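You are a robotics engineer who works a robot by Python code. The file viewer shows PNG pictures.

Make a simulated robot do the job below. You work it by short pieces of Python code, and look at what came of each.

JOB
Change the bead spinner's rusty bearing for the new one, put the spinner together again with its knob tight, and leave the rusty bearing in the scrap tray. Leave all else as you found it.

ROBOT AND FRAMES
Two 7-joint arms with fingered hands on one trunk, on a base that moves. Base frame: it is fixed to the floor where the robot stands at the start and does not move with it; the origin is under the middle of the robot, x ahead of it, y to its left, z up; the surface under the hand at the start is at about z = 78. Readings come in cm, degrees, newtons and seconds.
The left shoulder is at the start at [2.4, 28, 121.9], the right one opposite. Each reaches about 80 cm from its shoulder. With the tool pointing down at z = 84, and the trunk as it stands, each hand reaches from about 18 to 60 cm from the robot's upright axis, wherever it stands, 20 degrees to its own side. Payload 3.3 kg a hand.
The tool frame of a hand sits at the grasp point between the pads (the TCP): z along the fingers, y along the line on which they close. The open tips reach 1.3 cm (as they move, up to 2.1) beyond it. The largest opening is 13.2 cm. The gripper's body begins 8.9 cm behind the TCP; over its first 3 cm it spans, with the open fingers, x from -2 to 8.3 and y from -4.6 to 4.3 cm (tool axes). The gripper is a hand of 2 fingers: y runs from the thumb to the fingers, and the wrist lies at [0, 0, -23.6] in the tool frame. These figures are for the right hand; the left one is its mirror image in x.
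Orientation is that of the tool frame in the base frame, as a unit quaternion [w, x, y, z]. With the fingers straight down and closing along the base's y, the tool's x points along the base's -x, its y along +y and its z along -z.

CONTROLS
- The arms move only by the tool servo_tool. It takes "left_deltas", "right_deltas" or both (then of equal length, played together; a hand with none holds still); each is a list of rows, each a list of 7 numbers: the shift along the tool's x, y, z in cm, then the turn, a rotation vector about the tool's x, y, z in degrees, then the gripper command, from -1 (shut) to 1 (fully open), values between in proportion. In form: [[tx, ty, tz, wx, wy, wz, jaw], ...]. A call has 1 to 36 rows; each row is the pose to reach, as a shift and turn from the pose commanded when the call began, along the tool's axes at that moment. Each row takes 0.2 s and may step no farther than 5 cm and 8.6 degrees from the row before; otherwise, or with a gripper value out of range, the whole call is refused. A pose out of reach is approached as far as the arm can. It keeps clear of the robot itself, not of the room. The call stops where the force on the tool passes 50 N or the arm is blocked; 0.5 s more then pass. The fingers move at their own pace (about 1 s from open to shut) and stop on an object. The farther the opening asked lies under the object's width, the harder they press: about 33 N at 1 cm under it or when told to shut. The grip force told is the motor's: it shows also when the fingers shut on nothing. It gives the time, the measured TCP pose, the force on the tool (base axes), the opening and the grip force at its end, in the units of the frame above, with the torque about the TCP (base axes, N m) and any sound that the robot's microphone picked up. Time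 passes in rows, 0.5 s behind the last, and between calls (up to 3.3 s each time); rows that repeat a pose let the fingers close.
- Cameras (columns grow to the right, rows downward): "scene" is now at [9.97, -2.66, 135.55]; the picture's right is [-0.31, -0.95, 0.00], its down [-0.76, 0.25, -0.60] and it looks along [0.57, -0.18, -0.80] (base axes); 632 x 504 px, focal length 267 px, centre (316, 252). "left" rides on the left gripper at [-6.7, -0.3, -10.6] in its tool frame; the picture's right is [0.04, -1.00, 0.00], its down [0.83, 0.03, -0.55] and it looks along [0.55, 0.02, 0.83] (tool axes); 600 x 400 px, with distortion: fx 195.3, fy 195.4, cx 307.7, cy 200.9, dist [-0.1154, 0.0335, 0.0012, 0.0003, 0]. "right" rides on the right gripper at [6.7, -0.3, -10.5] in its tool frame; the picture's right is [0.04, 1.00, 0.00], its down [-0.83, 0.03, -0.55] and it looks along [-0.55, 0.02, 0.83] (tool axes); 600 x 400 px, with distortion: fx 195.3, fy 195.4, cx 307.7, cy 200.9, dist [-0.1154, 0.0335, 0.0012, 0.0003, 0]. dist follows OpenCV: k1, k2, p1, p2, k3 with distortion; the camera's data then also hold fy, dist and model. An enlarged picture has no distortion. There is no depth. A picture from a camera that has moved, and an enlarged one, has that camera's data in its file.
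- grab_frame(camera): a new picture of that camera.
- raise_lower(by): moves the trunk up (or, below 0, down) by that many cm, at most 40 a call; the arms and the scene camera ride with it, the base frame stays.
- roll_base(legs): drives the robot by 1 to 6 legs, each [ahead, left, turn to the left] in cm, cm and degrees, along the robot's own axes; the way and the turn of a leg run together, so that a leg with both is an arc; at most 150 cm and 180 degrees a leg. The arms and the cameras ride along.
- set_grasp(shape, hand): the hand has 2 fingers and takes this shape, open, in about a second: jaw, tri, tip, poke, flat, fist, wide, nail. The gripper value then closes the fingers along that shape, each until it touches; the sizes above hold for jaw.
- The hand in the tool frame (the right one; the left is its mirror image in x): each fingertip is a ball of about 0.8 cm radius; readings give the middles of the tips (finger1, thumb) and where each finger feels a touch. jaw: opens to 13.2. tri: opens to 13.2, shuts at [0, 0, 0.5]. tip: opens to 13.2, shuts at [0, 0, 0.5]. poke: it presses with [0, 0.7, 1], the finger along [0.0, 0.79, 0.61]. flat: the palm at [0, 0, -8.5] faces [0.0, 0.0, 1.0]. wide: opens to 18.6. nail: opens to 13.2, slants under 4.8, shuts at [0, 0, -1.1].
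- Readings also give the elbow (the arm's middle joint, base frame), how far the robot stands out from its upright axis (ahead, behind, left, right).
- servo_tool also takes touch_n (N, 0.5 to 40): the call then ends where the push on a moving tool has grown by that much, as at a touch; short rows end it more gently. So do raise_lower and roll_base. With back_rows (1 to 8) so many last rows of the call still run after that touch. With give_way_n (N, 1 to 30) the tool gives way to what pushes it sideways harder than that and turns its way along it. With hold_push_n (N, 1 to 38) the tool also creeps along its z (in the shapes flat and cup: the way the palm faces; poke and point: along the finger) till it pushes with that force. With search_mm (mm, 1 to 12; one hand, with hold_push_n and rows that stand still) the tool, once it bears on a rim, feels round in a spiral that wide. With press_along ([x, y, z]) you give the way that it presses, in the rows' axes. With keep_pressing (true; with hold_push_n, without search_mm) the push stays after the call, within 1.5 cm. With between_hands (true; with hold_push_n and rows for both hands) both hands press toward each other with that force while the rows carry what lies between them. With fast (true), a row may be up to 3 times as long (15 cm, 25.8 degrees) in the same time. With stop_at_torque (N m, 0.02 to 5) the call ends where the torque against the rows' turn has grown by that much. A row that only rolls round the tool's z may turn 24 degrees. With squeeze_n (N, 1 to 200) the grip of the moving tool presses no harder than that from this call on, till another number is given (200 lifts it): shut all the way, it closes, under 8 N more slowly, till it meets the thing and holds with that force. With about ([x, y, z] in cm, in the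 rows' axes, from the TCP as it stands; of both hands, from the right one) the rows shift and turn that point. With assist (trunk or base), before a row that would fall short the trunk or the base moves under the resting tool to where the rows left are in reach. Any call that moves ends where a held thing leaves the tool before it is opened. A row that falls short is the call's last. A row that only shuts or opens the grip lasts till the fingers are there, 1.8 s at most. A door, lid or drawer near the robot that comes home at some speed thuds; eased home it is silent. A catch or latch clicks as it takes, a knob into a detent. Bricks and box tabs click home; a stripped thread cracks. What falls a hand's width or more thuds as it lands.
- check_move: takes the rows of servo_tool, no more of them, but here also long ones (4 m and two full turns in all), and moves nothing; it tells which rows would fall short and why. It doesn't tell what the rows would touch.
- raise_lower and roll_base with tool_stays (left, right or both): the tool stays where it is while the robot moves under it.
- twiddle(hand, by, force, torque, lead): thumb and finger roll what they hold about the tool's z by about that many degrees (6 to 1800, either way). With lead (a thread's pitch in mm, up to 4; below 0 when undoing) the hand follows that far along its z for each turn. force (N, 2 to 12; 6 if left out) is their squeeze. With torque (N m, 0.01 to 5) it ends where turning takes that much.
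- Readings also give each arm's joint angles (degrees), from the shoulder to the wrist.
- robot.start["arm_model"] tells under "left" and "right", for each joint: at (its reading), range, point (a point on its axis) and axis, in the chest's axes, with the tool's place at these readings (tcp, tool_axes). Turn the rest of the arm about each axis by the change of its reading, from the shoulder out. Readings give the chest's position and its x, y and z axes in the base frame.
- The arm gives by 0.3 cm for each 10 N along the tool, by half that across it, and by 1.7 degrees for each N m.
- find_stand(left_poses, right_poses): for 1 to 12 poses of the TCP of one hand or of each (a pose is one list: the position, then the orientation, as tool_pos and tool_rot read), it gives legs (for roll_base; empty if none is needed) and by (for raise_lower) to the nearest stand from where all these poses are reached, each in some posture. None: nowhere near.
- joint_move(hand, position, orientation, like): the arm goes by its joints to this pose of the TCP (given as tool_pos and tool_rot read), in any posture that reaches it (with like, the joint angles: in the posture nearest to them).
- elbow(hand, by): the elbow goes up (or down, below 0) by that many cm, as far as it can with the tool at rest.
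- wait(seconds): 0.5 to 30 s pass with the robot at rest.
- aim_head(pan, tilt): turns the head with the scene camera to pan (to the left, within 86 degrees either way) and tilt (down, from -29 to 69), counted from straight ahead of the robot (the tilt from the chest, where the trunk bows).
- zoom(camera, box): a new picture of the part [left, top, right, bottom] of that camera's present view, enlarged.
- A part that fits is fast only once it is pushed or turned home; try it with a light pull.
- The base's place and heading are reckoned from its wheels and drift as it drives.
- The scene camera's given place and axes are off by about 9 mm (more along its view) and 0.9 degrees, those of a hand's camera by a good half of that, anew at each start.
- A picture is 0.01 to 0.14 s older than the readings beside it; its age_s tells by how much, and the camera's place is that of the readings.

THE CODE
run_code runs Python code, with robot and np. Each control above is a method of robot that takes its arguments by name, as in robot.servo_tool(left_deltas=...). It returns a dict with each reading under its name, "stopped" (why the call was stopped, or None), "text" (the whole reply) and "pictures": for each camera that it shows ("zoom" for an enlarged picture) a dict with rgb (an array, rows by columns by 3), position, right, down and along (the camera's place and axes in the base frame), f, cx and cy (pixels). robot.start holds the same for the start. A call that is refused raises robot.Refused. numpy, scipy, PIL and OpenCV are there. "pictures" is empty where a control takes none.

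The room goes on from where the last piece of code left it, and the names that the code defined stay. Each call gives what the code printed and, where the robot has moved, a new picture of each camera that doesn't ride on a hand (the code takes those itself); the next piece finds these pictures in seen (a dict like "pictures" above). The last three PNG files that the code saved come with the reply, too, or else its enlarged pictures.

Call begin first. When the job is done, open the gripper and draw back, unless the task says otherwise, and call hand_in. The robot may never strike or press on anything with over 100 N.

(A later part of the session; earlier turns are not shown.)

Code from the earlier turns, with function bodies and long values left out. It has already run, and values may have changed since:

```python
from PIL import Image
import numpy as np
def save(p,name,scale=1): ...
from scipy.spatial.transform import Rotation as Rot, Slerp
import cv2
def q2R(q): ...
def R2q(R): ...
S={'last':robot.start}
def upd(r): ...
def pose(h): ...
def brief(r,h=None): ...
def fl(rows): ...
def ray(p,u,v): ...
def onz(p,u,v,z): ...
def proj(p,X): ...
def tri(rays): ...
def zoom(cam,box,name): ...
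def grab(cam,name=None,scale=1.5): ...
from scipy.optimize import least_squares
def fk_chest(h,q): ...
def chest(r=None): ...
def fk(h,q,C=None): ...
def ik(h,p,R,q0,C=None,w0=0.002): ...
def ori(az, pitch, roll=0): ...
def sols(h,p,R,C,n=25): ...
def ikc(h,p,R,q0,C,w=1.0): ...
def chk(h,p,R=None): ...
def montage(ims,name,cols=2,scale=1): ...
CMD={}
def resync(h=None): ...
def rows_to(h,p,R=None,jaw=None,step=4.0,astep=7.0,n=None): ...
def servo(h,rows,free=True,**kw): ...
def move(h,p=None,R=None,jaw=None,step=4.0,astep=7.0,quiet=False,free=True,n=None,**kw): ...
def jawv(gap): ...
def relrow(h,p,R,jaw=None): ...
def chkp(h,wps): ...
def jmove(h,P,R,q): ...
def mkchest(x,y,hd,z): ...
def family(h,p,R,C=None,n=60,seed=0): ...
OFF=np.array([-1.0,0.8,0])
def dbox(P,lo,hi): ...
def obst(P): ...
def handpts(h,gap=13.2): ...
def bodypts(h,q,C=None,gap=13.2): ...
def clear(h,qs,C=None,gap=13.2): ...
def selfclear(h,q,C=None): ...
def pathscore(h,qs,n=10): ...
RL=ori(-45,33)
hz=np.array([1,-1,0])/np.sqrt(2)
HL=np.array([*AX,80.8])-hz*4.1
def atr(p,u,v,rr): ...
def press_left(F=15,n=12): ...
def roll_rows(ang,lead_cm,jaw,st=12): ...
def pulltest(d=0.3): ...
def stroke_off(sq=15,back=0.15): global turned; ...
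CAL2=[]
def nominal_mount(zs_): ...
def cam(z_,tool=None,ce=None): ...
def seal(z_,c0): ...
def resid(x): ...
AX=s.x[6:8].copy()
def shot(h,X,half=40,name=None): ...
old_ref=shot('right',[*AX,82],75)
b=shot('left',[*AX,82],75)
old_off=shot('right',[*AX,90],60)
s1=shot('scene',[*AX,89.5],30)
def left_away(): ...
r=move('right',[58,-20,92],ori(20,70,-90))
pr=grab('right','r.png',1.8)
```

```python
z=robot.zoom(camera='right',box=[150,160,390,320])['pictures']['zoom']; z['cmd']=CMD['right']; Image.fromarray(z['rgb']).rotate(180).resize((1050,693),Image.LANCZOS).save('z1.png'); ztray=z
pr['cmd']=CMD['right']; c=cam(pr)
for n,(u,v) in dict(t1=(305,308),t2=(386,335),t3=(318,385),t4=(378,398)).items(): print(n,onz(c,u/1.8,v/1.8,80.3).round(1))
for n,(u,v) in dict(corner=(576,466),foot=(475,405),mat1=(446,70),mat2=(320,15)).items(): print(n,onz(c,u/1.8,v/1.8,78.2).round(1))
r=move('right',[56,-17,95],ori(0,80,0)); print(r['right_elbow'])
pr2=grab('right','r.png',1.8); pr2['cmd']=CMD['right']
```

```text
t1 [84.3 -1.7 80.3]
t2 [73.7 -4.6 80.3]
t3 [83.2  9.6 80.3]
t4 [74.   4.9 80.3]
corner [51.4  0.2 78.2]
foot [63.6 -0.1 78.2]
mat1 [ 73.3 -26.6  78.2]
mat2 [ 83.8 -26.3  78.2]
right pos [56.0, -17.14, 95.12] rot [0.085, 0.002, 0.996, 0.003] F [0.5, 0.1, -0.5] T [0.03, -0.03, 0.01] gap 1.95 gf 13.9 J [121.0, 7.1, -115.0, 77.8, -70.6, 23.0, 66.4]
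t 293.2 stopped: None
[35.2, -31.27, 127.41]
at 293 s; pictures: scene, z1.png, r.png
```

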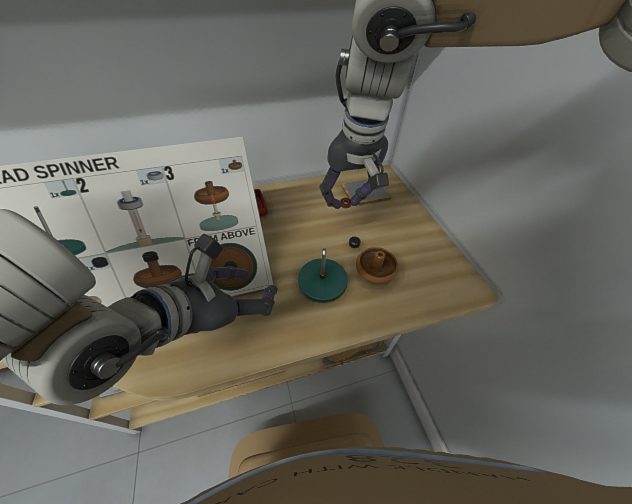

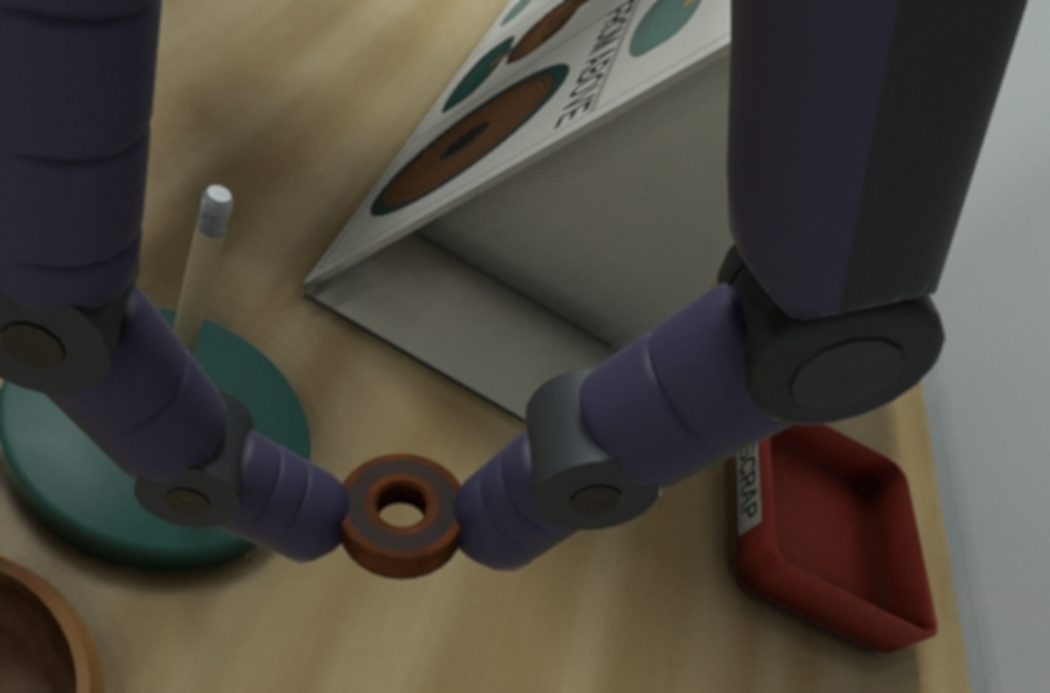

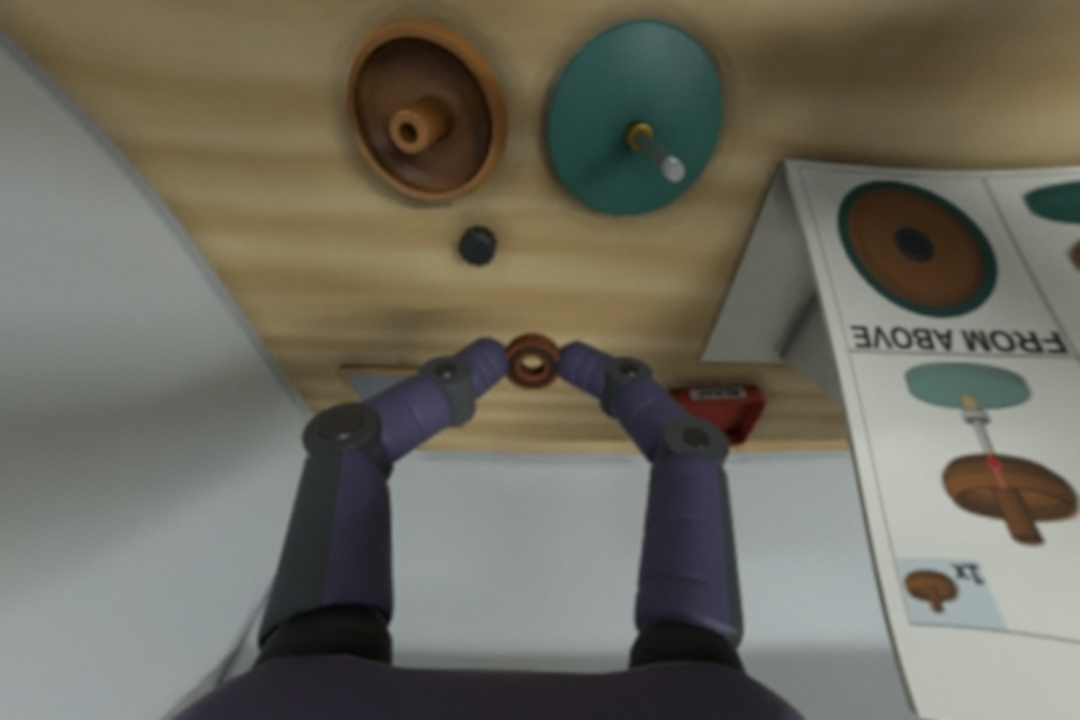

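```python
_obst=obst
def obst(P):
    d=_obst(P); Q=P-OFF
    a=np.array([52.5,0,78.1]); u=np.array([17.5,0,25.3]); L=np.linalg.norm(u); u/=L; n=np.array([-u[2],0,u[0]])
    B=np.c_[(Q-a)@u,Q[:,1],(Q-a)@n]; d['board']=np.minimum(dbox(B,[0,-1.2,-0.6],[L,42.5,0]),dbox(Q,[62,6,78],[72,36,103]))
    r=np.hypot(P[:,0]-AX[0],P[:,1]-AX[1]); cyl=lambda R,z0,z1: np.hypot(np.maximum(0,r-R),np.maximum(0,np.maximum(z0-P[:,2],P[:,2]-z1)))
    d['spinner']=np.minimum(cyl(5.5,78,79.6),cyl(0.5,78,89.3))
    d['bracket']=np.minimum(dbox(Q,[74,-3,120],[92,1,128]),dbox(Q,[74,-47,120],[92,-41,128]))
    return d
for st in [(15,0,18,114.6),(15,0,18,108),(15,0,25,110),(15,3,25,110),(16,0,12,110)]:
    C=mkchest(*st); print(st)
    for P_,R_ in [([79.5,2,80.3],ori(45,50)),([79.5,2,80.3],ori(60,50)),([79.5,2,80.3],ori(45,60)),([80,-33,81],ori(0,90)),([80,-33,86],ori(0,90)),([80,-33,81],ori(0,70)),([56,-17,95],ori(0,80))]:
        q,e,m,el=ikc('right',np.array(P_,float),R_,[100,10,-110,50,-50,10,60],C,w=0.3); c=clear('right',[q],C,gap=2)
        print('   ',P_,q.round(),round(e,1),round(m),el.round(),{k:v for k,v in c.items() if v[0]<7 and k!='table'})
```

```text
(15, 0, 18, 114.6)
    [79.5, 2, 80.3] [  83.   27. -101.   68.  -34.  -11.   10.] 0.0 46 [ 55. -28. 110.] {'board': (2.6, 14)}
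    [79.5, 2, 80.3] [ 81.  26. -97.  57. -36.   5. -10.] 0.0 48 [ 55. -27. 109.] {'board': (4.6, 4), 'back': (6.7, 5)}
    [79.5, 2, 80.3] [  88.   17. -104.   52.  -46.   -0.   11.] 0.0 38 [ 55. -23. 112.] {'board': (0.5, 14)}
    [80, -33, 81] [  93.   26. -146.   21.  -57.   49.   31.] 1.3 1 [ 55. -28. 113.] {'back': (6.2, 14)}
    [80, -33, 86] [ 100.   26. -146.   24.  -65.   49.   26.] 1.4 1 [ 55. -28. 116.] {'back': (6.4, 14), 'shelf': (5.9, 16), 'bracket': (6.8, 14)}
    [80, -33, 81] [  97.   52. -113.   66.  -56.   -1.   34.] 0.0 28 [ 52. -40. 115.] {'wall': (1.0, 17), 'bracket': (6.9, 15)}
    [56, -17, 95] [ 141.   39. -127.  132.  -66.   15.  104.] 0.0 12 [ 47. -36. 131.] {'wall': (4.8, 17)}
(15, 0, 18, 108)
    [79.5, 2, 80.3] [  92.   29. -101.   74.  -41.   -9.   16.] 0.0 43 [ 55. -29. 108.] {'board': (2.6, 14)}
    [79.5, 2, 80.3] [  91.   29. -100.   65.  -40.    6.   -2.] 0.0 44 [ 55. -29. 107.] {'board': (4.6, 4), 'back': (6.7, 5)}
    [79.5, 2, 80.3] [  98.   18. -108.   59.  -49.    5.   19.] 0.0 35 [ 55. -23. 110.] {'board': (0.5, 14)}
    [80, -33, 81] [ 102.   26. -146.   25.  -67.   49.   24.] 1.5 1 [ 55. -29. 110.] {'back': (6.5, 14)}
    [80, -33, 86] [ 109.   27. -146.   27.  -73.   48.   20.] 1.9 1 [ 55. -29. 114.] {'shelf': (6.2, 15)}
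    [80, -33, 81] [ 110.   52. -120.   69.  -62.    4.   37.] 0.0 22 [ 51. -40. 113.] {'wall': (0.8, 17)}
    [56, -17, 95] [ 152.   38. -126.  128.  -69.   28.  100.] 0.0 15 [ 44. -37. 128.] {'wall': (4.2, 17)}
(15, 0, 25, 110)
    [79.5, 2, 80.3] [  89.   41. -100.   85.  -40.  -16.   18.] 0.0 44 [ 58. -30. 108.] {'board': (2.6, 14)}
    [79.5, 2, 80.3] [  89.   43. -100.   78.  -37.    0.    0.] 0.0 47 [ 58. -30. 108.] {'board': (4.6, 4), 'back': (6.7, 5)}
    [79.5, 2, 80.3] [  97.   32. -107.   73.  -49.   -4.   22.] 0.0 35 [ 58. -25. 111.] {'board': (0.5, 14)}
    [80, -33, 81] [ 101.   35. -146.   25.  -70.   49.   20.] 0.1 1 [ 58. -28. 111.] {'back': (4.2, 14)}
    [80, -33, 86] [ 108.   36. -146.   26.  -78.   47.   15.] 0.5 1 [ 58. -28. 115.] {'back': (4.9, 14), 'shelf': (5.7, 15), 'bracket': (6.7, 14)}
    [80, -33, 81] [ 111.   67. -119.   79.  -63.   -3.   37.] 0.0 21 [ 52. -42. 113.] {'wall': (-1.1, 17), 'bracket': (6.6, 15)}
    [56, -17, 95] [ 155.   47. -128.  138.  -72.   26.  107.] 0.0 6 [ 48. -37. 128.] {'wall': (3.6, 17)}
(15, 3, 25, 110)
    [79.5, 2, 80.3] [  89.   47. -100.   88.  -39.  -15.   16.] 0.0 45 [ 57. -29. 108.] {'board': (2.6, 14)}
    [79.5, 2, 80.3] [  89.   48. -101.   80.  -37.    1.   -1.] 0.0 46 [ 57. -30. 108.] {'board': (4.6, 4), 'back': (6.7, 5)}
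    [79.5, 2, 80.3] [  97.   38. -107.   78.  -49.   -4.   21.] 0.0 35 [ 58. -25. 111.] {'board': (0.5, 14)}
    [80, -33, 81] [ 101.   38. -146.   24.  -70.   49.   17.] 0.4 1 [ 58. -26. 111.] {'back': (4.7, 14)}
    [80, -33, 86] [ 108.   39. -146.   25.  -78.   46.   12.] 0.8 1 [ 57. -27. 114.] {'back': (5.4, 14), 'shelf': (5.6, 15), 'bracket': (6.8, 14)}
    [80, -33, 81] [ 111.   70. -118.   76.  -64.   -2.   31.] 0.0 20 [ 51. -40. 113.] {'wall': (0.7, 17), 'bracket': (6.7, 15)}
    [56, -17, 95] [ 159.   54. -130.  140.  -77.   26.  102.] 0.0 4 [ 47. -37. 127.] {'wall': (3.6, 17)}
(16, 0, 12, 110)
    [79.5, 2, 80.3] [  90.   18. -104.   64.  -37.   -5.   14.] 0.0 41 [ 53. -27. 108.] {'board': (2.6, 14)}
    [79.5, 2, 80.3] [  89.   17. -101.   53.  -38.   11.   -6.] 0.0 40 [ 53. -27. 108.] {'board': (4.6, 4), 'back': (6.7, 5)}
    [79.5, 2, 80.3] [  94.    6. -109.   45.  -47.    9.   14.] 0.0 29 [ 53. -21. 110.] {'board': (0.5, 14)}
    [80, -33, 81] [  99.   19. -146.   23.  -60.   49.   30.] 2.1 1 [ 53. -29. 111.] {}
    [80, -33, 86] [ 105.   20. -146.   26.  -66.   49.   26.] 2.4 1 [ 53. -29. 114.] {'shelf': (6.4, 15)}
    [80, -33, 81] [ 103.   41. -118.   61.  -59.    6.   35.] 0.0 25 [ 51. -39. 113.] {'wall': (2.0, 17)}
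    [56, -17, 95] [ 145.   31. -124.  124.  -65.   25.   99.] 0.0 19 [ 44. -36. 130.] {'wall': (4.9, 17)}
at 293 s; pictures: none, as the robot has not moved
```

```python
for st in [(15.5,6,10,114.6),(15.5,8,15,114.6),(15.5,10,15,114.6),(15.5,6,15,114.6)]:
    C=mkchest(*st); print(st)
    for P_,R_ in [([79.5,2,80.3],ori(60,48)),([76,-7,88],ori(55,48)),([80,-33,81],ori(-10,72)),([80,-33,86],ori(-10,72)),([76,-31,88],ori(-10,72)),([68,-20,90],ori(20,60)),([62,-15,95],ori(0,75))]:
        q,e,m,el=ikc('right',np.array(P_,float),R_,[100,10,-110,50,-50,10,60],C,w=0.3); c=clear('right',[q],C,gap=2)
        print('   ',P_,q.round(),round(e,1),round(m),el.round(),{k:v for k,v in c.items() if v[0]<9 and k!='table'})
    print('  left',clear('left',[np.array(S['last']['left_joint angles'])],C,gap=4))
```

```text
(15.5, 6, 10, 114.6)
    [79.5, 2, 80.3] [ 81.  21. -99.  48. -33.  15. -16.] 0.0 44 [ 51. -24. 109.] {'board': (4.6, 4), 'back': (6.7, 5)}
    [76, -7, 88] [  93.   45. -102.   82.  -37.    7.   -4.] 0.0 45 [ 48. -36. 114.] {'board': (8.9, 4), 'wall': (5.5, 17)}
    [80, -33, 81] [  93.   33. -118.   35.  -57.   14.   30.] 0.0 27 [ 51. -30. 114.] {'back': (8.7, 2), 'bracket': (8.9, 15)}
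    [80, -33, 86] [ 101.   34. -121.   39.  -62.   16.   32.] 0.0 22 [ 50. -31. 117.] {'back': (8.7, 2), 'shelf': (5.4, 15), 'bracket': (6.3, 15)}
    [76, -31, 88] [ 110.   44. -122.   67.  -64.    7.   45.] 0.0 20 [ 48. -35. 120.] {'wall': (5.6, 17), 'shelf': (3.2, 15), 'bracket': (7.7, 15)}
    [68, -20, 90] [ 114.   60. -115.  113.  -58.  -12.   41.] 0.0 26 [ 43. -42. 120.] {'wall': (-0.7, 17)}
    [62, -15, 95] [ 134.   35. -127.  115.  -65.   11.   84.] 0.0 19 [ 45. -32. 130.] {'wall': (8.7, 17), 'shelf': (8.6, 14)}
  left {'table': (13.2, 1), 'board': (7.8, 0), 'spinner': (22.9, 1), 'wall': (60.4, 3), 'back': (38.4, 0), 'shelf': (21.6, 17), 'bracket': (33.2, 10)}
(15.5, 8, 15, 114.6)
    [79.5, 2, 80.3] [ 80.  35. -96.  63. -33.   9. -15.] 0.0 51 [ 53. -26. 109.] {'board': (4.6, 4), 'back': (6.7, 5)}
    [76, -7, 88] [ 92.  57. -99.  90. -39.   5.  -6.] 0.0 45 [ 48. -36. 114.] {'board': (8.9, 4), 'wall': (5.1, 17)}
    [80, -33, 81] [  95.   48. -115.   48.  -58.    8.   31.] 0.0 26 [ 51. -32. 115.] {'back': (8.7, 2), 'bracket': (8.2, 15)}
    [80, -33, 86] [ 104.   48. -120.   51.  -62.   10.   32.] 0.0 22 [ 51. -32. 118.] {'wall': (8.7, 17), 'back': (8.7, 2), 'shelf': (5.1, 15), 'bracket': (5.6, 15)}
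    [76, -31, 88] [ 114.   56. -123.   74.  -66.    3.   43.] 0.0 18 [ 48. -36. 120.] {'wall': (5.1, 17), 'shelf': (3.0, 15), 'bracket': (7.3, 15)}
    [68, -20, 90] [ 118.   72. -116.  119.  -62.  -13.   38.] 0.0 22 [ 42. -42. 118.] {'wall': (-0.6, 17)}
    [62, -15, 95] [ 138.   46. -130.  122.  -69.    9.   84.] 0.0 15 [ 46. -33. 129.] {'wall': (8.0, 17), 'shelf': (8.6, 14)}
  left {'table': (13.2, 1), 'board': (8.8, 0), 'spinner': (27.0, 3), 'wall': (65.0, 5), 'back': (39.6, 0), 'shelf': (25.0, 17), 'bracket': (36.4, 10)}
(15.5, 10, 15, 114.6)
    [79.5, 2, 80.3] [ 80.  38. -95.  64. -34.  10. -17.] 0.0 50 [ 52. -25. 109.] {'board': (4.6, 4), 'back': (6.7, 5)}
    [76, -7, 88] [ 92.  60. -99.  89. -39.   7.  -8.] 0.0 45 [ 48. -35. 114.] {'board': (8.9, 4), 'wall': (6.1, 17)}
    [80, -33, 81] [  94.   48. -115.   44.  -57.   10.   27.] 0.0 27 [ 51. -30. 114.] {'back': (8.7, 2), 'bracket': (8.4, 15)}
    [80, -33, 86] [ 104.   49. -120.   47.  -62.   12.   28.] 0.0 22 [ 50. -31. 117.] {'back': (8.7, 2), 'shelf': (5.1, 15), 'bracket': (5.8, 15)}
    [76, -31, 88] [ 114.   58. -123.   72.  -66.    4.   39.] 0.0 18 [ 47. -35. 120.] {'wall': (6.5, 17), 'shelf': (3.0, 15), 'bracket': (7.4, 15)}
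    [68, -20, 90] [ 118.   76. -115.  117.  -62.  -12.   34.] 0.0 22 [ 41. -41. 118.] {'wall': (0.3, 17)}
    [62, -15, 95] [ 140.   50. -131.  122.  -71.    8.   81.] 0.0 13 [ 45. -33. 128.] {'wall': (8.3, 17), 'shelf': (8.6, 14)}
  left {'table': (13.2, 1), 'board': (8.8, 0), 'spinner': (28.7, 3), 'wall': (67.0, 5), 'back': (39.6, 0), 'shelf': (25.0, 17), 'bracket': (37.5, 10)}
(15.5, 6, 15, 114.6)
    [79.5, 2, 80.3] [ 80.  32. -96.  62. -33.   8. -14.] 0.0 51 [ 53. -27. 109.] {'board': (4.6, 4), 'back': (6.7, 5)}
    [76, -7, 88] [ 91.  55. -98.  90. -39.   3.  -4.] 0.0 45 [ 49. -37. 114.] {'board': (8.9, 4), 'wall': (4.2, 17)}
    [80, -33, 81] [  96.   47. -115.   51.  -58.    6.   34.] 0.0 26 [ 51. -34. 115.] {'wall': (7.4, 17), 'back': (8.7, 2), 'bracket': (8.0, 15)}
    [80, -33, 86] [ 105.   47. -120.   55.  -62.    9.   36.] 0.0 22 [ 51. -34. 118.] {'wall': (7.1, 17), 'back': (8.7, 2), 'shelf': (5.1, 15), 'bracket': (5.4, 15)}
    [76, -31, 88] [ 114.   54. -123.   76.  -65.    3.   47.] 0.0 19 [ 48. -37. 120.] {'wall': (3.9, 17), 'shelf': (3.0, 15), 'bracket': (7.2, 15)}
    [68, -20, 90] [ 118.   69. -117.  119.  -61.  -14.   43.] 0.0 23 [ 44. -42. 119.] {'wall': (-1.4, 17)}
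    [62, -15, 95] [ 137.   42. -129.  121.  -68.    9.   88.] 0.0 16 [ 47. -33. 130.] {'wall': (7.9, 17), 'shelf': (8.6, 14)}
  left {'table': (13.2, 1), 'board': (8.8, 0), 'spinner': (25.3, 3), 'wall': (63.0, 5), 'back': (39.6, 0), 'shelf': (25.0, 17), 'bracket': (35.4, 10)}
at 293 s; pictures: none, as the robot has not moved
```

```python
def status(h='right',gap=2.5):
    r=S['last']; c=clear(h,[np.array(r[h+'_joint angles'])],gap=gap)
    print('  base',r['robot x, y, heading'],'tcp',r[h+'_tool_pos'],'elbow',r[h+'_elbow'],{k:v for k,v in c.items() if v[0]<9 and k!='table'},'gap',r[h+'_finger_gap'],r['stopped'])
    return c
r=upd(robot.roll_base(legs=[[-0.4,5.5,0]])); resync(); status()
r=upd(robot.roll_base(legs=[[0,0,7]],tool_stays='right')); resync(); status()
r=upd(robot.roll_base(legs=[[0,0,7]],tool_stays='right')); resync(); c=status(); status('left',4)
r=move('right',[60,-12,95],ori(5,74),quiet=True); status()
```

```text
base [8.37, 5.74, -4.7] tcp [56.13, -11.22, 95.0] elbow [35.05, -25.33, 127.23] {'spinner': (6.5, 1)} gap 1.95 None
  base [8.33, 5.7, 2.2] tcp [56.16, -11.23, 94.99] elbow [38.05, -27.83, 127.32] {'spinner': (6.5, 1)} gap 1.95 None
  base [8.24, 5.92, 9.6] tcp [56.19, -11.12, 94.92] elbow [40.96, -29.26, 127.36] {'spinner': (6.7, 1)} gap 1.95 None
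  base [8.24, 5.92, 9.6] tcp [42.57, 16.13, 91.92] elbow [33.07, 44.31, 120.46] {} gap 3.8 None
  base [8.24, 5.92, 9.6] tcp [60.06, -12.14, 95.14] elbow [40.49, -29.9, 127.79] {'board': (8.2, 2)} gap 1.95 None
at 298 s; pictures: scene
```

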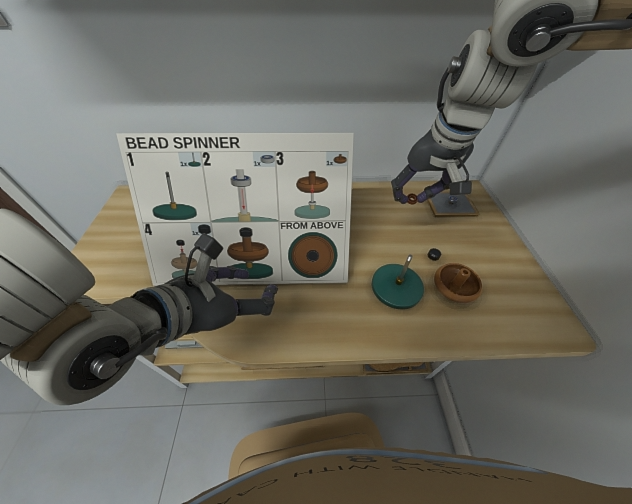

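```python
r=move('right',[62,-13,91],ori(10,64),quiet=True); status()
r=upd(robot.roll_base(legs=[[7,-1,0]],touch_n=8)); resync(); status(); status('left',4); print(r['stands out'])
pr=grab('right','r.png',1.8); pr['cmd']=CMD['right']
```

```text
base [8.24, 5.92, 9.6] tcp [62.0, -12.82, 91.03] elbow [40.68, -33.0, 124.23] {'board': (7.7, 4), 'spinner': (7.3, 10), 'wall': (8.2, 17)} gap 1.95 None
  base [15.67, 5.95, 9.8] tcp [69.08, -12.45, 90.99] elbow [47.93, -32.54, 124.46] {'board': (7.0, 4), 'wall': (8.5, 17), 'shelf': (7.8, 15)} gap 1.95 None
  base [15.67, 5.95, 9.8] tcp [49.68, 16.55, 91.99] elbow [40.11, 44.31, 120.26] {'board': (7.4, 0)} gap 3.8 None
[51.2, 30.3, 40.6, 50.7]
at 302 s; pictures: scene, r.png
```

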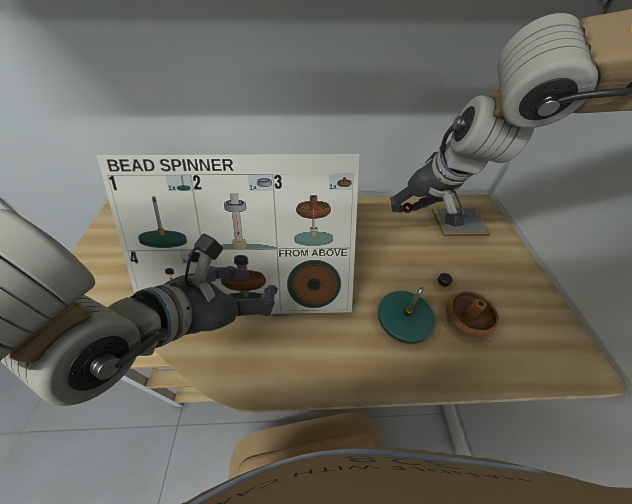

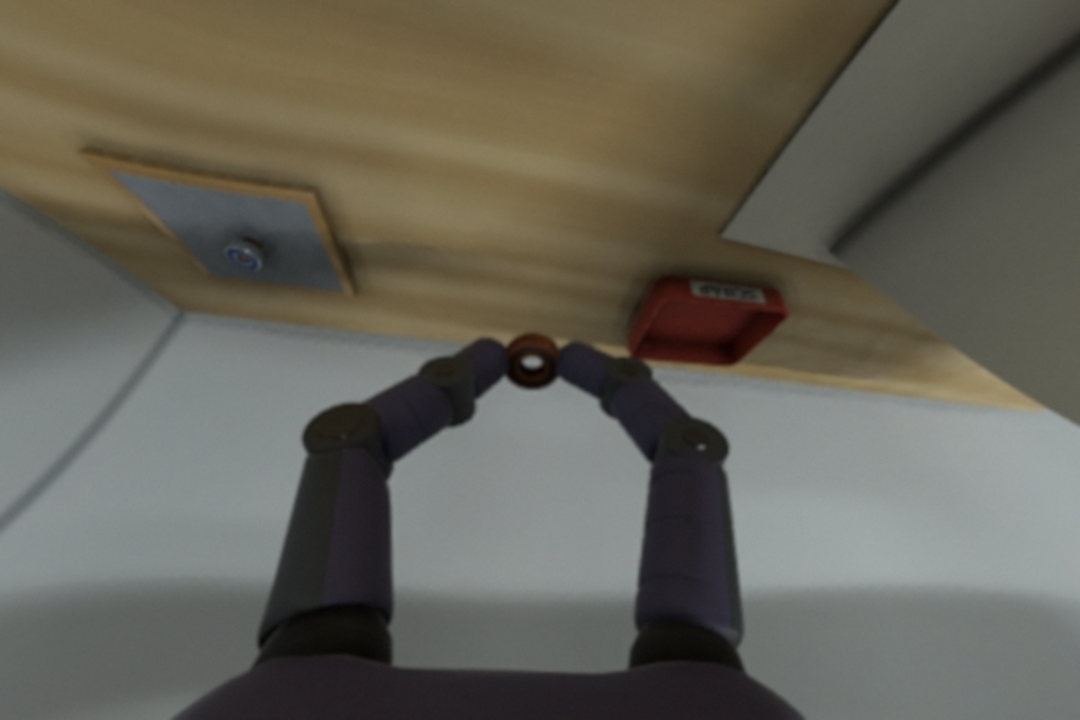

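```python
def Z(h,box,name=None):
    z=robot.zoom(camera=h,box=[int(b) for b in box])['pictures']['zoom']
    if h!='scene': z['cmd']=(CMD[h][0].copy(),CMD[h][1].copy())
    if name: save(z,name)
    return z
tA=Z('right',[335,135,455,215]); bA=Z('right',[85,110,185,176])
c=cam(pr)
for n,(u,v) in dict(foot=(721,237),gusset=(833,250),corner=(183,312)).items(): print(n,onz(c,u/1.8,v/1.8,78.2).round(1))
def gmove(h,p,R,gap=2.5,minc=2.0,seg=3.5,aseg=7,**kw):
    p0,R0=CMD[h]; p=np.array(p,float); w=Rot.from_matrix(R0.T@R).as_rotvec(degrees=True)
    n=int(max(1,np.ceil(np.linalg.norm(p-p0)/seg),np.ceil(np.linalg.norm(w)/aseg)))
    for i in range(1,n+1):
        pi=p0+(p-p0)*i/n; Ri=R0@Rot.from_rotvec(w*i/n,degrees=True).as_matrix()
        q,e=ik(h,pi,Ri,S['last'][h+'_joint angles'],w0=0.01); c=clear(h,[q],gap=gap); bad={k:v for k,v in c.items() if k!='table' and v[0]<minc}
        if bad or e>0.8: print('HALT before',pi.round(1),bad,e); status(h,gap); return False
        r=move(h,pi,Ri,quiet=True,step=2,astep=4,**kw)
        if r['stopped']: print(r['stopped']); status(h,gap); return False
    status(h,gap); return True
ok=gmove('right',[74,-7,88],ori(38,54))
tB=shot('right',[79,2,80],75); montage([tA,bA,tB],'m.png')
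```

```text
foot [70.7  0.3 78.2]
gusset [69.4  9.1 78.2]
corner [ 89.4 -44.6  78.2]
  base [15.64, 5.95, 9.8] tcp [74.03, -7.01, 88.11] elbow [48.87, -33.8, 119.64] {'board': (6.3, 4), 'wall': (7.3, 17)} gap 1.95 None
at 306 s; pictures: scene, m.png
```

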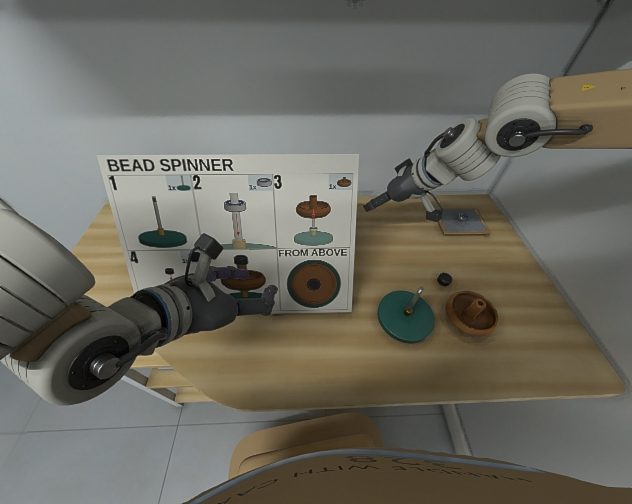

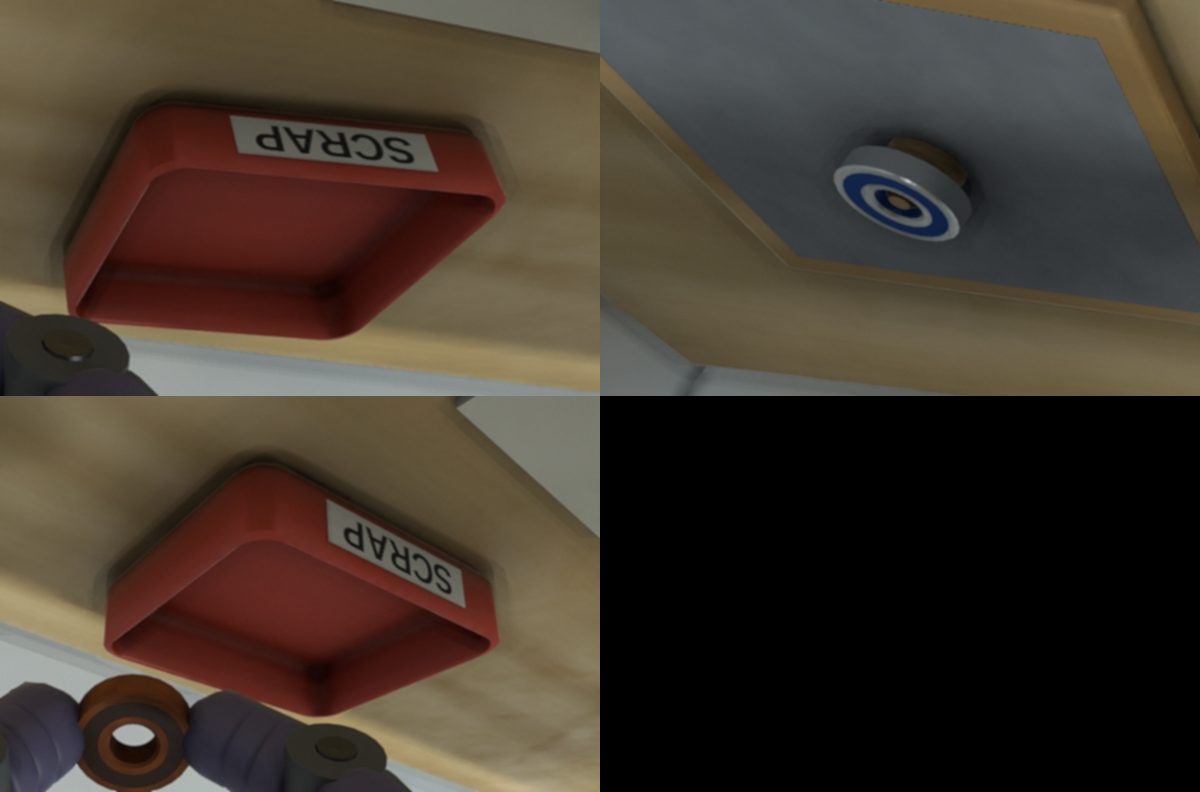

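```python
cA,cB=cam(tA),cam(tB)
for n,a,b in [('label1',(238,153),(329,542-396)),('label2',(438,171),(465,606-396)),('label0',(231,116),(326,500-396)),('near',(160,170),(262,540-396)),('left',(497,205),(491,642-396)),('far',(340,335),(318,713-396)),('right',(78,316),(113,648-396))]:
    X,e=tri([ray(cA,*a),ray(cB,*b)]); print(n,X.round(1),np.round(e,2),onz(cB,*b,80.6).round(1))
print('foot',onz(cB,457,3,78.3).round(1),'bottom near',onz(cB,262,465-396,78.1).round(1))
print('bearing',onz(cam(bA),897-600,203,80.5).round(1))
```

```text
label1 [75.   0.3 79.9] [0.01 0.01] [74.4 -0.5 80.6]
label2 [74.3  6.5 79.9] [0.02 0.02] [73.7  5.2 80.6]
label0 [75.2  0.6 78.1] [0. 0.] [73.3 -1.9 80.6]
near [75.3 -2.1 80.8] [0.04 0.04] [75.5 -1.9 80.6]
left [74.7  8.7 80.3] [0.09 0.09] [74.3  8.1 80.6]
far [83.2  9.7 80. ] [0. 0.] [82.4  8.7 80.6]
right [84.4 -0.5 80. ] [0. 0.] [83.4 -1.2 80.6]
foot [70.5 -0.2 78.3] bottom near [75.5 -1.9 78.1]
bearing [ 77.7 -32.   80.5]
at 306 s; pictures: none, as the robot has not moved
```

```python
ok=gmove('right',[77.5,-2,86],ori(54,49))
if ok: ok=gmove('right',[80,3.4,83.5],ori(56,49),seg=2,touch_n=4)
montage([shot('right',[80,3.4,81],110),shot('scene',[75,-3,90],70)],'m.png')
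```

```text
base [15.64, 5.95, 9.8] tcp [77.47, -1.85, 86.1] elbow [50.78, -30.26, 116.92] {'board': (6.2, 8)} gap 1.95 None
  base [15.64, 5.95, 9.8] tcp [80.18, 3.54, 83.48] elbow [52.06, -23.58, 113.85] {'board': (3.2, 14), 'back': (6.7, 3)} gap 1.95 None
at 315 s; pictures: scene, m.png
```

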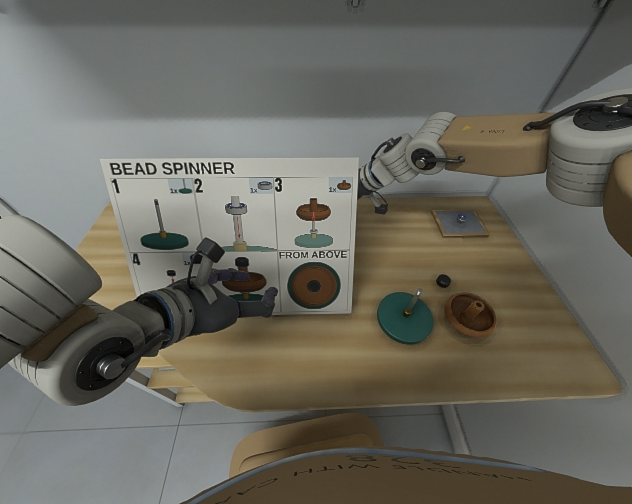

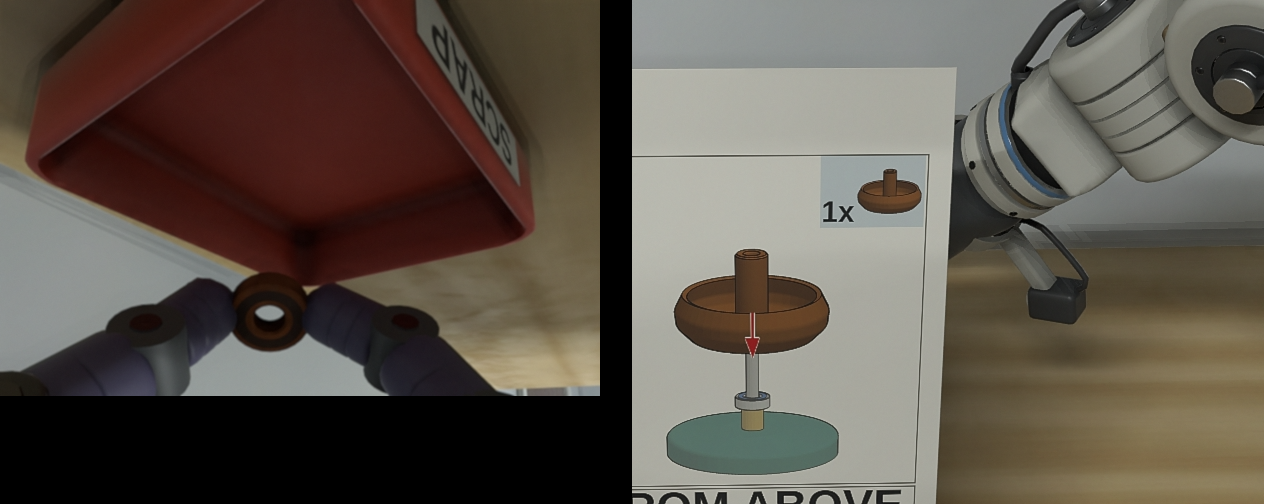

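```python
r=move('right',[79.9,3.5,80.2],step=0.3,touch_n=2); print(r.get('right_touch')); status()
montage([shot('right',CMD['right'][0],130),shot('scene',[75,-3,90],70)],'m.png')
```

```text
right pos [80.04, 3.29, 80.26] rot [0.308, -0.44, 0.827, 0.166] F [-0.3, -0.2, 0.2] T [-0.01, 0.01, -0.03] gap 1.95 gf 14.1 J [88.8, 18.0, -119.9, 54.9, -19.7, 14.0, 5.9]
t 317.4 stopped: None
[[-0.02, 1.09, 0.57], [-0.01, -1.09, 0.39]]
  base [15.64, 5.95, 9.8] tcp [80.04, 3.29, 80.26] elbow [52.0, -22.94, 111.77] {'board': (3.3, 4), 'back': (6.9, 3)} gap 1.95 None
at 317 s; pictures: scene, m.png
```

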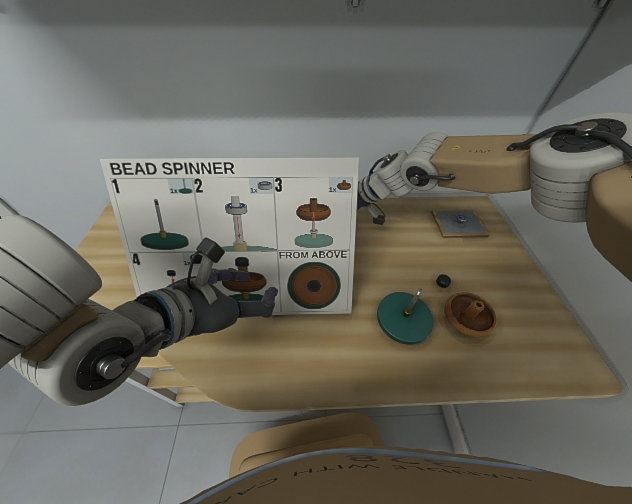

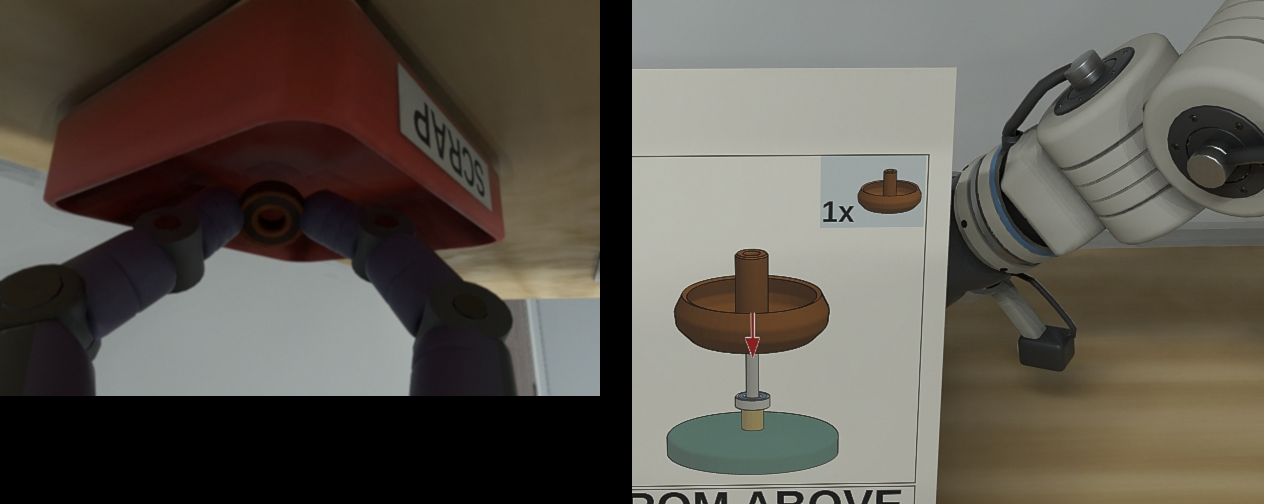

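```python
r=move('right',[79.9,3.5,79.7],step=0.15,touch_n=1.5)
r=servo('right',[[0,0,0,0,0,0,jawv(2.9)]]*6,free=False); print(r['text'][-200:],r['right_finger_gap'])
r=move('right',[79.9,3.3,84],step=0.8,touch_n=4)
a=shot('right',[79.9,3.5,79.5],100)
ok=gmove('right',[77.5,-2,86],ori(54,49),gap=3)
ok=ok and gmove('right',[74,-7,88],ori(38,54),gap=3)
montage([a,shot('right',[79.6,3.8,79.5],70)],'m.png')
```

```text
right pos [79.95, 3.59, 79.78] rot [0.308, -0.441, 0.827, 0.167] F [1.1, -0.8, -0.6] T [0.0, 0.0, 0.0] gap 1.95 gf 13.8 J [88.0, 17.7, -119.9, 54.2, -19.2, 13.9, 5.7]
t 318.5 stopped: None
5, 9.8]
stands out: [66.6, 30.3, 40.9, 42.1]
chest position: [16.7, 6.2, 114.96]
chest axes: [[0.9845, 0.1697, -0.044], [-0.1698, 0.9855, 0.0003], [0.0434, 0.0072, 0.999]]
head pan, tilt: [-9.9, 50.0] 2.83
right pos [79.83, 3.19, 84.03] rot [0.308, -0.44, 0.827, 0.166] F [-0.4, -0.8, 0.2] T [-0.02, -0.02, 0.0] gap 2.92 gf 0.0 J [93.9, 20.6, -118.3, 60.5, -23.7, 13.2, 7.1]
t 322.7 stopped: None
  base [15.64, 5.95, 9.8] tcp [77.22, -2.23, 86.12] elbow [50.87, -30.47, 116.59] {'board': (6.3, 8)} gap 2.92 None
  base [15.64, 5.95, 9.8] tcp [73.99, -7.07, 87.93] elbow [49.08, -33.86, 119.57] {'board': (6.2, 4), 'wall': (7.0, 17), 'shelf': (8.9, 15)} gap 2.92 None
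at 327 s; pictures: scene, m.png
```

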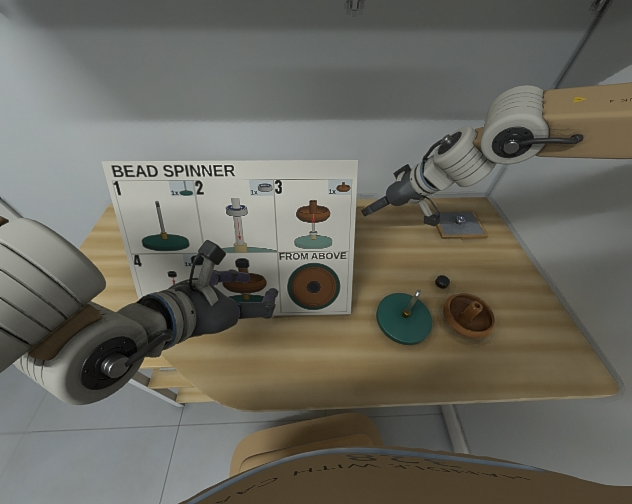

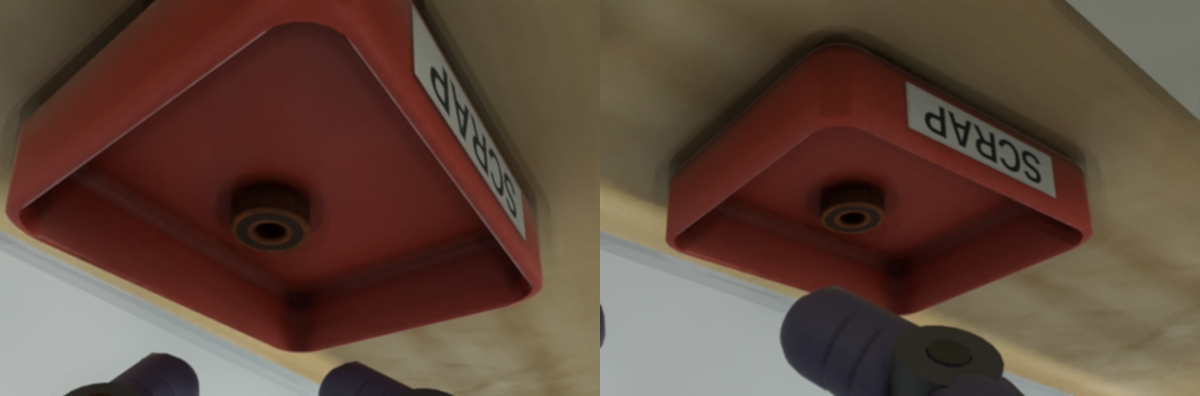

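```python
NB=np.array([78,-32,80.4]); views=[]
servo('right',[[0,0,0,0,0,0,jawv(4.5)]]*3)
ok=gmove('right',[74,-13,87],ori(8,62),gap=4.5)
ok=ok and gmove('right',[75,-24,86],ori(-8,68),gap=4.5)
if ok:
    move('right',quiet=True); views.append(shot('right',NB,40))
    ok=gmove('right',[77,-31.5,85.5],ori(-12,70),gap=4.5)
if ok:
    move('right',quiet=True); views.append(shot('right',NB,40))
views.append(shot('scene',NB,30))
montage(views,'m.png')
```

```text
base [15.64, 5.95, 9.8] tcp [73.95, -12.85, 87.01] elbow [49.76, -31.55, 120.75] {'board': (8.9, 8), 'shelf': (7.4, 15)} gap 4.5 None
  base [15.64, 5.95, 9.8] tcp [75.03, -23.82, 86.06] elbow [48.41, -34.69, 120.06] {'wall': (6.5, 17), 'shelf': (5.7, 15)} gap 4.5 None
  base [15.64, 5.95, 9.8] tcp [77.04, -31.63, 85.4] elbow [47.73, -36.26, 118.86] {'wall': (4.9, 17), 'shelf': (5.6, 15), 'bracket': (8.0, 15)} gap 4.5 None
at 339 s; pictures: scene, m.png
```

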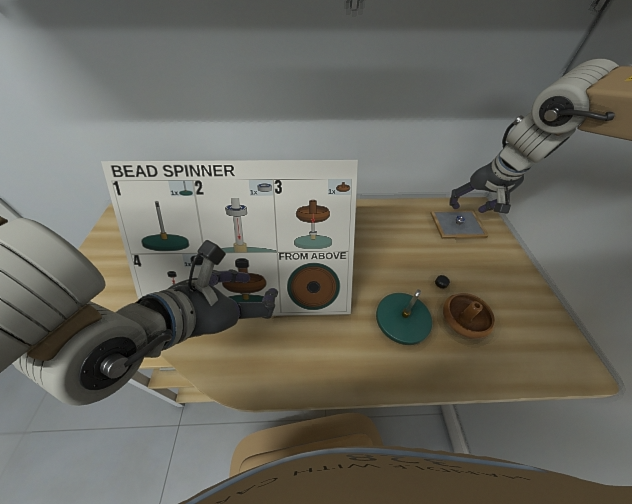

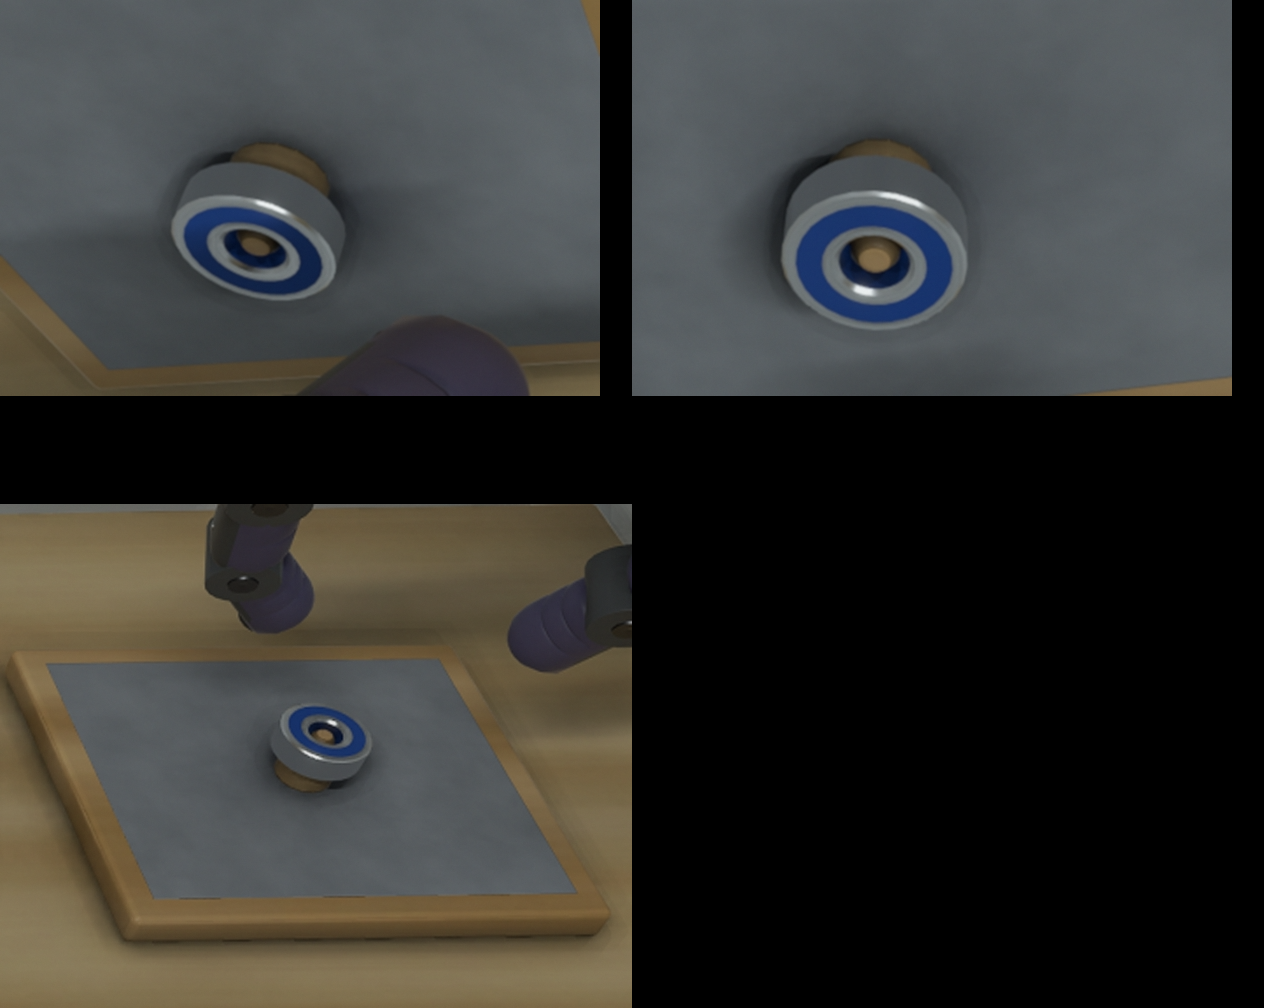

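```python
def blue_pts(z_):
    im=np.asarray(z_['rgb']).astype(float); b=(im[...,2]-im[...,0])/(im.sum(2)+30)
    m=(b>0.19).astype(np.uint8); m=cv2.morphologyEx(m,cv2.MORPH_OPEN,np.ones((3,3),np.uint8))
    cs,_=cv2.findContours(m,cv2.RETR_EXTERNAL,cv2.CHAIN_APPROX_NONE); c=max(cs,key=cv2.contourArea)
    hull=cv2.convexHull(c); e=cv2.fitEllipse(c); return c[:,0,:].astype(float),e
def circ_res(c,pts,X,n,rad):
    o=np.array(c['position']); D=np.array(c['along'])[None]+((pts[:,0]-c['cx'])/c['f'])[:,None]*np.array(c['right'])+((pts[:,1]-c['cy'])/c['f'])[:,None]*np.array(c['down'])
    t=((X-o)@n)/(D@n); Q=o+D*t[:,None]; return np.linalg.norm(Q-X,axis=1)-rad
# seal radius from the old bearing's pictures
rs=[]
for z_,c0 in zip(CAL2,[(248,156),(264,152),(268,162),(263,170)]):
    e=seal(z_,c0); c=cam(z_); d=(np.array([*AX,82.05])-c['position'])@c['along']; rs.append(np.mean(e[1])/2*d/c['f'])
print(rs)
P_=[blue_pts(v) for v in (bA,views[0],views[1])]; print([p_[1] for p_ in P_])
def f(x): return np.concatenate([circ_res(cam(v),p_[0][::4],x[:3],np.array([0,0,1.]),x[3])*w for v,p_,w in zip((bA,views[0],views[1]),P_,(0.4,1,1))])
s=least_squares(f,[*NB,0.93]); print(s.x.round(3),np.std(s.fun))
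for v,p_ in zip((bA,views[0],views[1]),P_):
    s1=least_squares(lambda x:circ_res(cam(v),p_[0],x,np.array([0,0,1.]),s.x[3]),NB); print(s1.x.round(2),np.std(s1.fun))
```

```text
[np.float64(0.931534876777089), np.float64(0.9174803625485792), np.float64(0.9253149524560473), np.float64(0.9286546677717409)]
[((295.3320007324219, 204.52645874023438), (41.30489730834961, 112.5291748046875), 115.61304473876953), ((252.35342407226562, 250.12982177734375), (76.21814727783203, 141.09703063964844), 108.9583740234375), ((241.733642578125, 263.6721496582031), (114.48100280761719, 154.72308349609375), 95.41368865966797)]
[ 78.004 -31.975  80.57    0.915] 0.08388493841978019
[ 78.58 -32.79  79.8 ] 0.017359945594658085
[ 78.18 -32.25  80.31] 0.010840850009849261
[ 77.99 -31.9   80.7 ] 0.005551170902282594
at 339 s; pictures: none, as the robot has not moved
```

```python
NB=np.array([78.0,-32.0,80.55]); RB=ori(-12,70); V2=[]
for ro in (0,60,-60,0):
    r=move('right',NB+[-0.8,0.15,3.2],ori(-12,70,ro),quiet=True,step=1.5); r=move('right',quiet=True,n=2); print(r['right_tool_pos'],CMD['right'][0].round(2),r['right_elbow'])
    V2.append(shot('right',NB,45))
P2=[blue_pts(v) for v in V2]
def f(x): return np.concatenate([circ_res(cam(v),p_[0][::4],x[:3],np.array([0,0,1.]),x[3]) for v,p_ in zip(V2,P2)])
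s=least_squares(f,[*NB,0.92]); print(s.x.round(3),np.std(s.fun))
for v,p_ in zip(V2,P2):
    s1=least_squares(lambda x:circ_res(cam(v),p_[0],x,np.array([0,0,1.]),0.922),NB); print(s1.x.round(2),np.std(s1.fun))
montage(V2,'m.png')
```

```text
[77.25, -31.75, 83.73] [ 77.21 -31.82  83.74] [47.79, -35.63, 118.28]
[77.11, -31.97, 83.69] [ 77.18 -31.88  83.74] [47.96, -35.9, 116.19]
[77.18, -31.83, 83.75] [ 77.2  -31.85  83.75] [48.47, -35.26, 119.06]
[77.19, -31.88, 83.79] [ 77.2  -31.86  83.76] [47.9, -36.04, 116.98]
[ 78.044 -31.912  80.704   0.917] 0.04292573202785321
[ 78.08 -31.92  80.6 ] 0.007869580534255096
[ 78.06 -31.96  80.72] 0.005500973655023236
[ 78.17 -31.88  80.6 ] 0.0050842232801740755
[ 78.17 -31.89  80.58] 0.006720945206511744
at 351 s; pictures: scene, m.png
```

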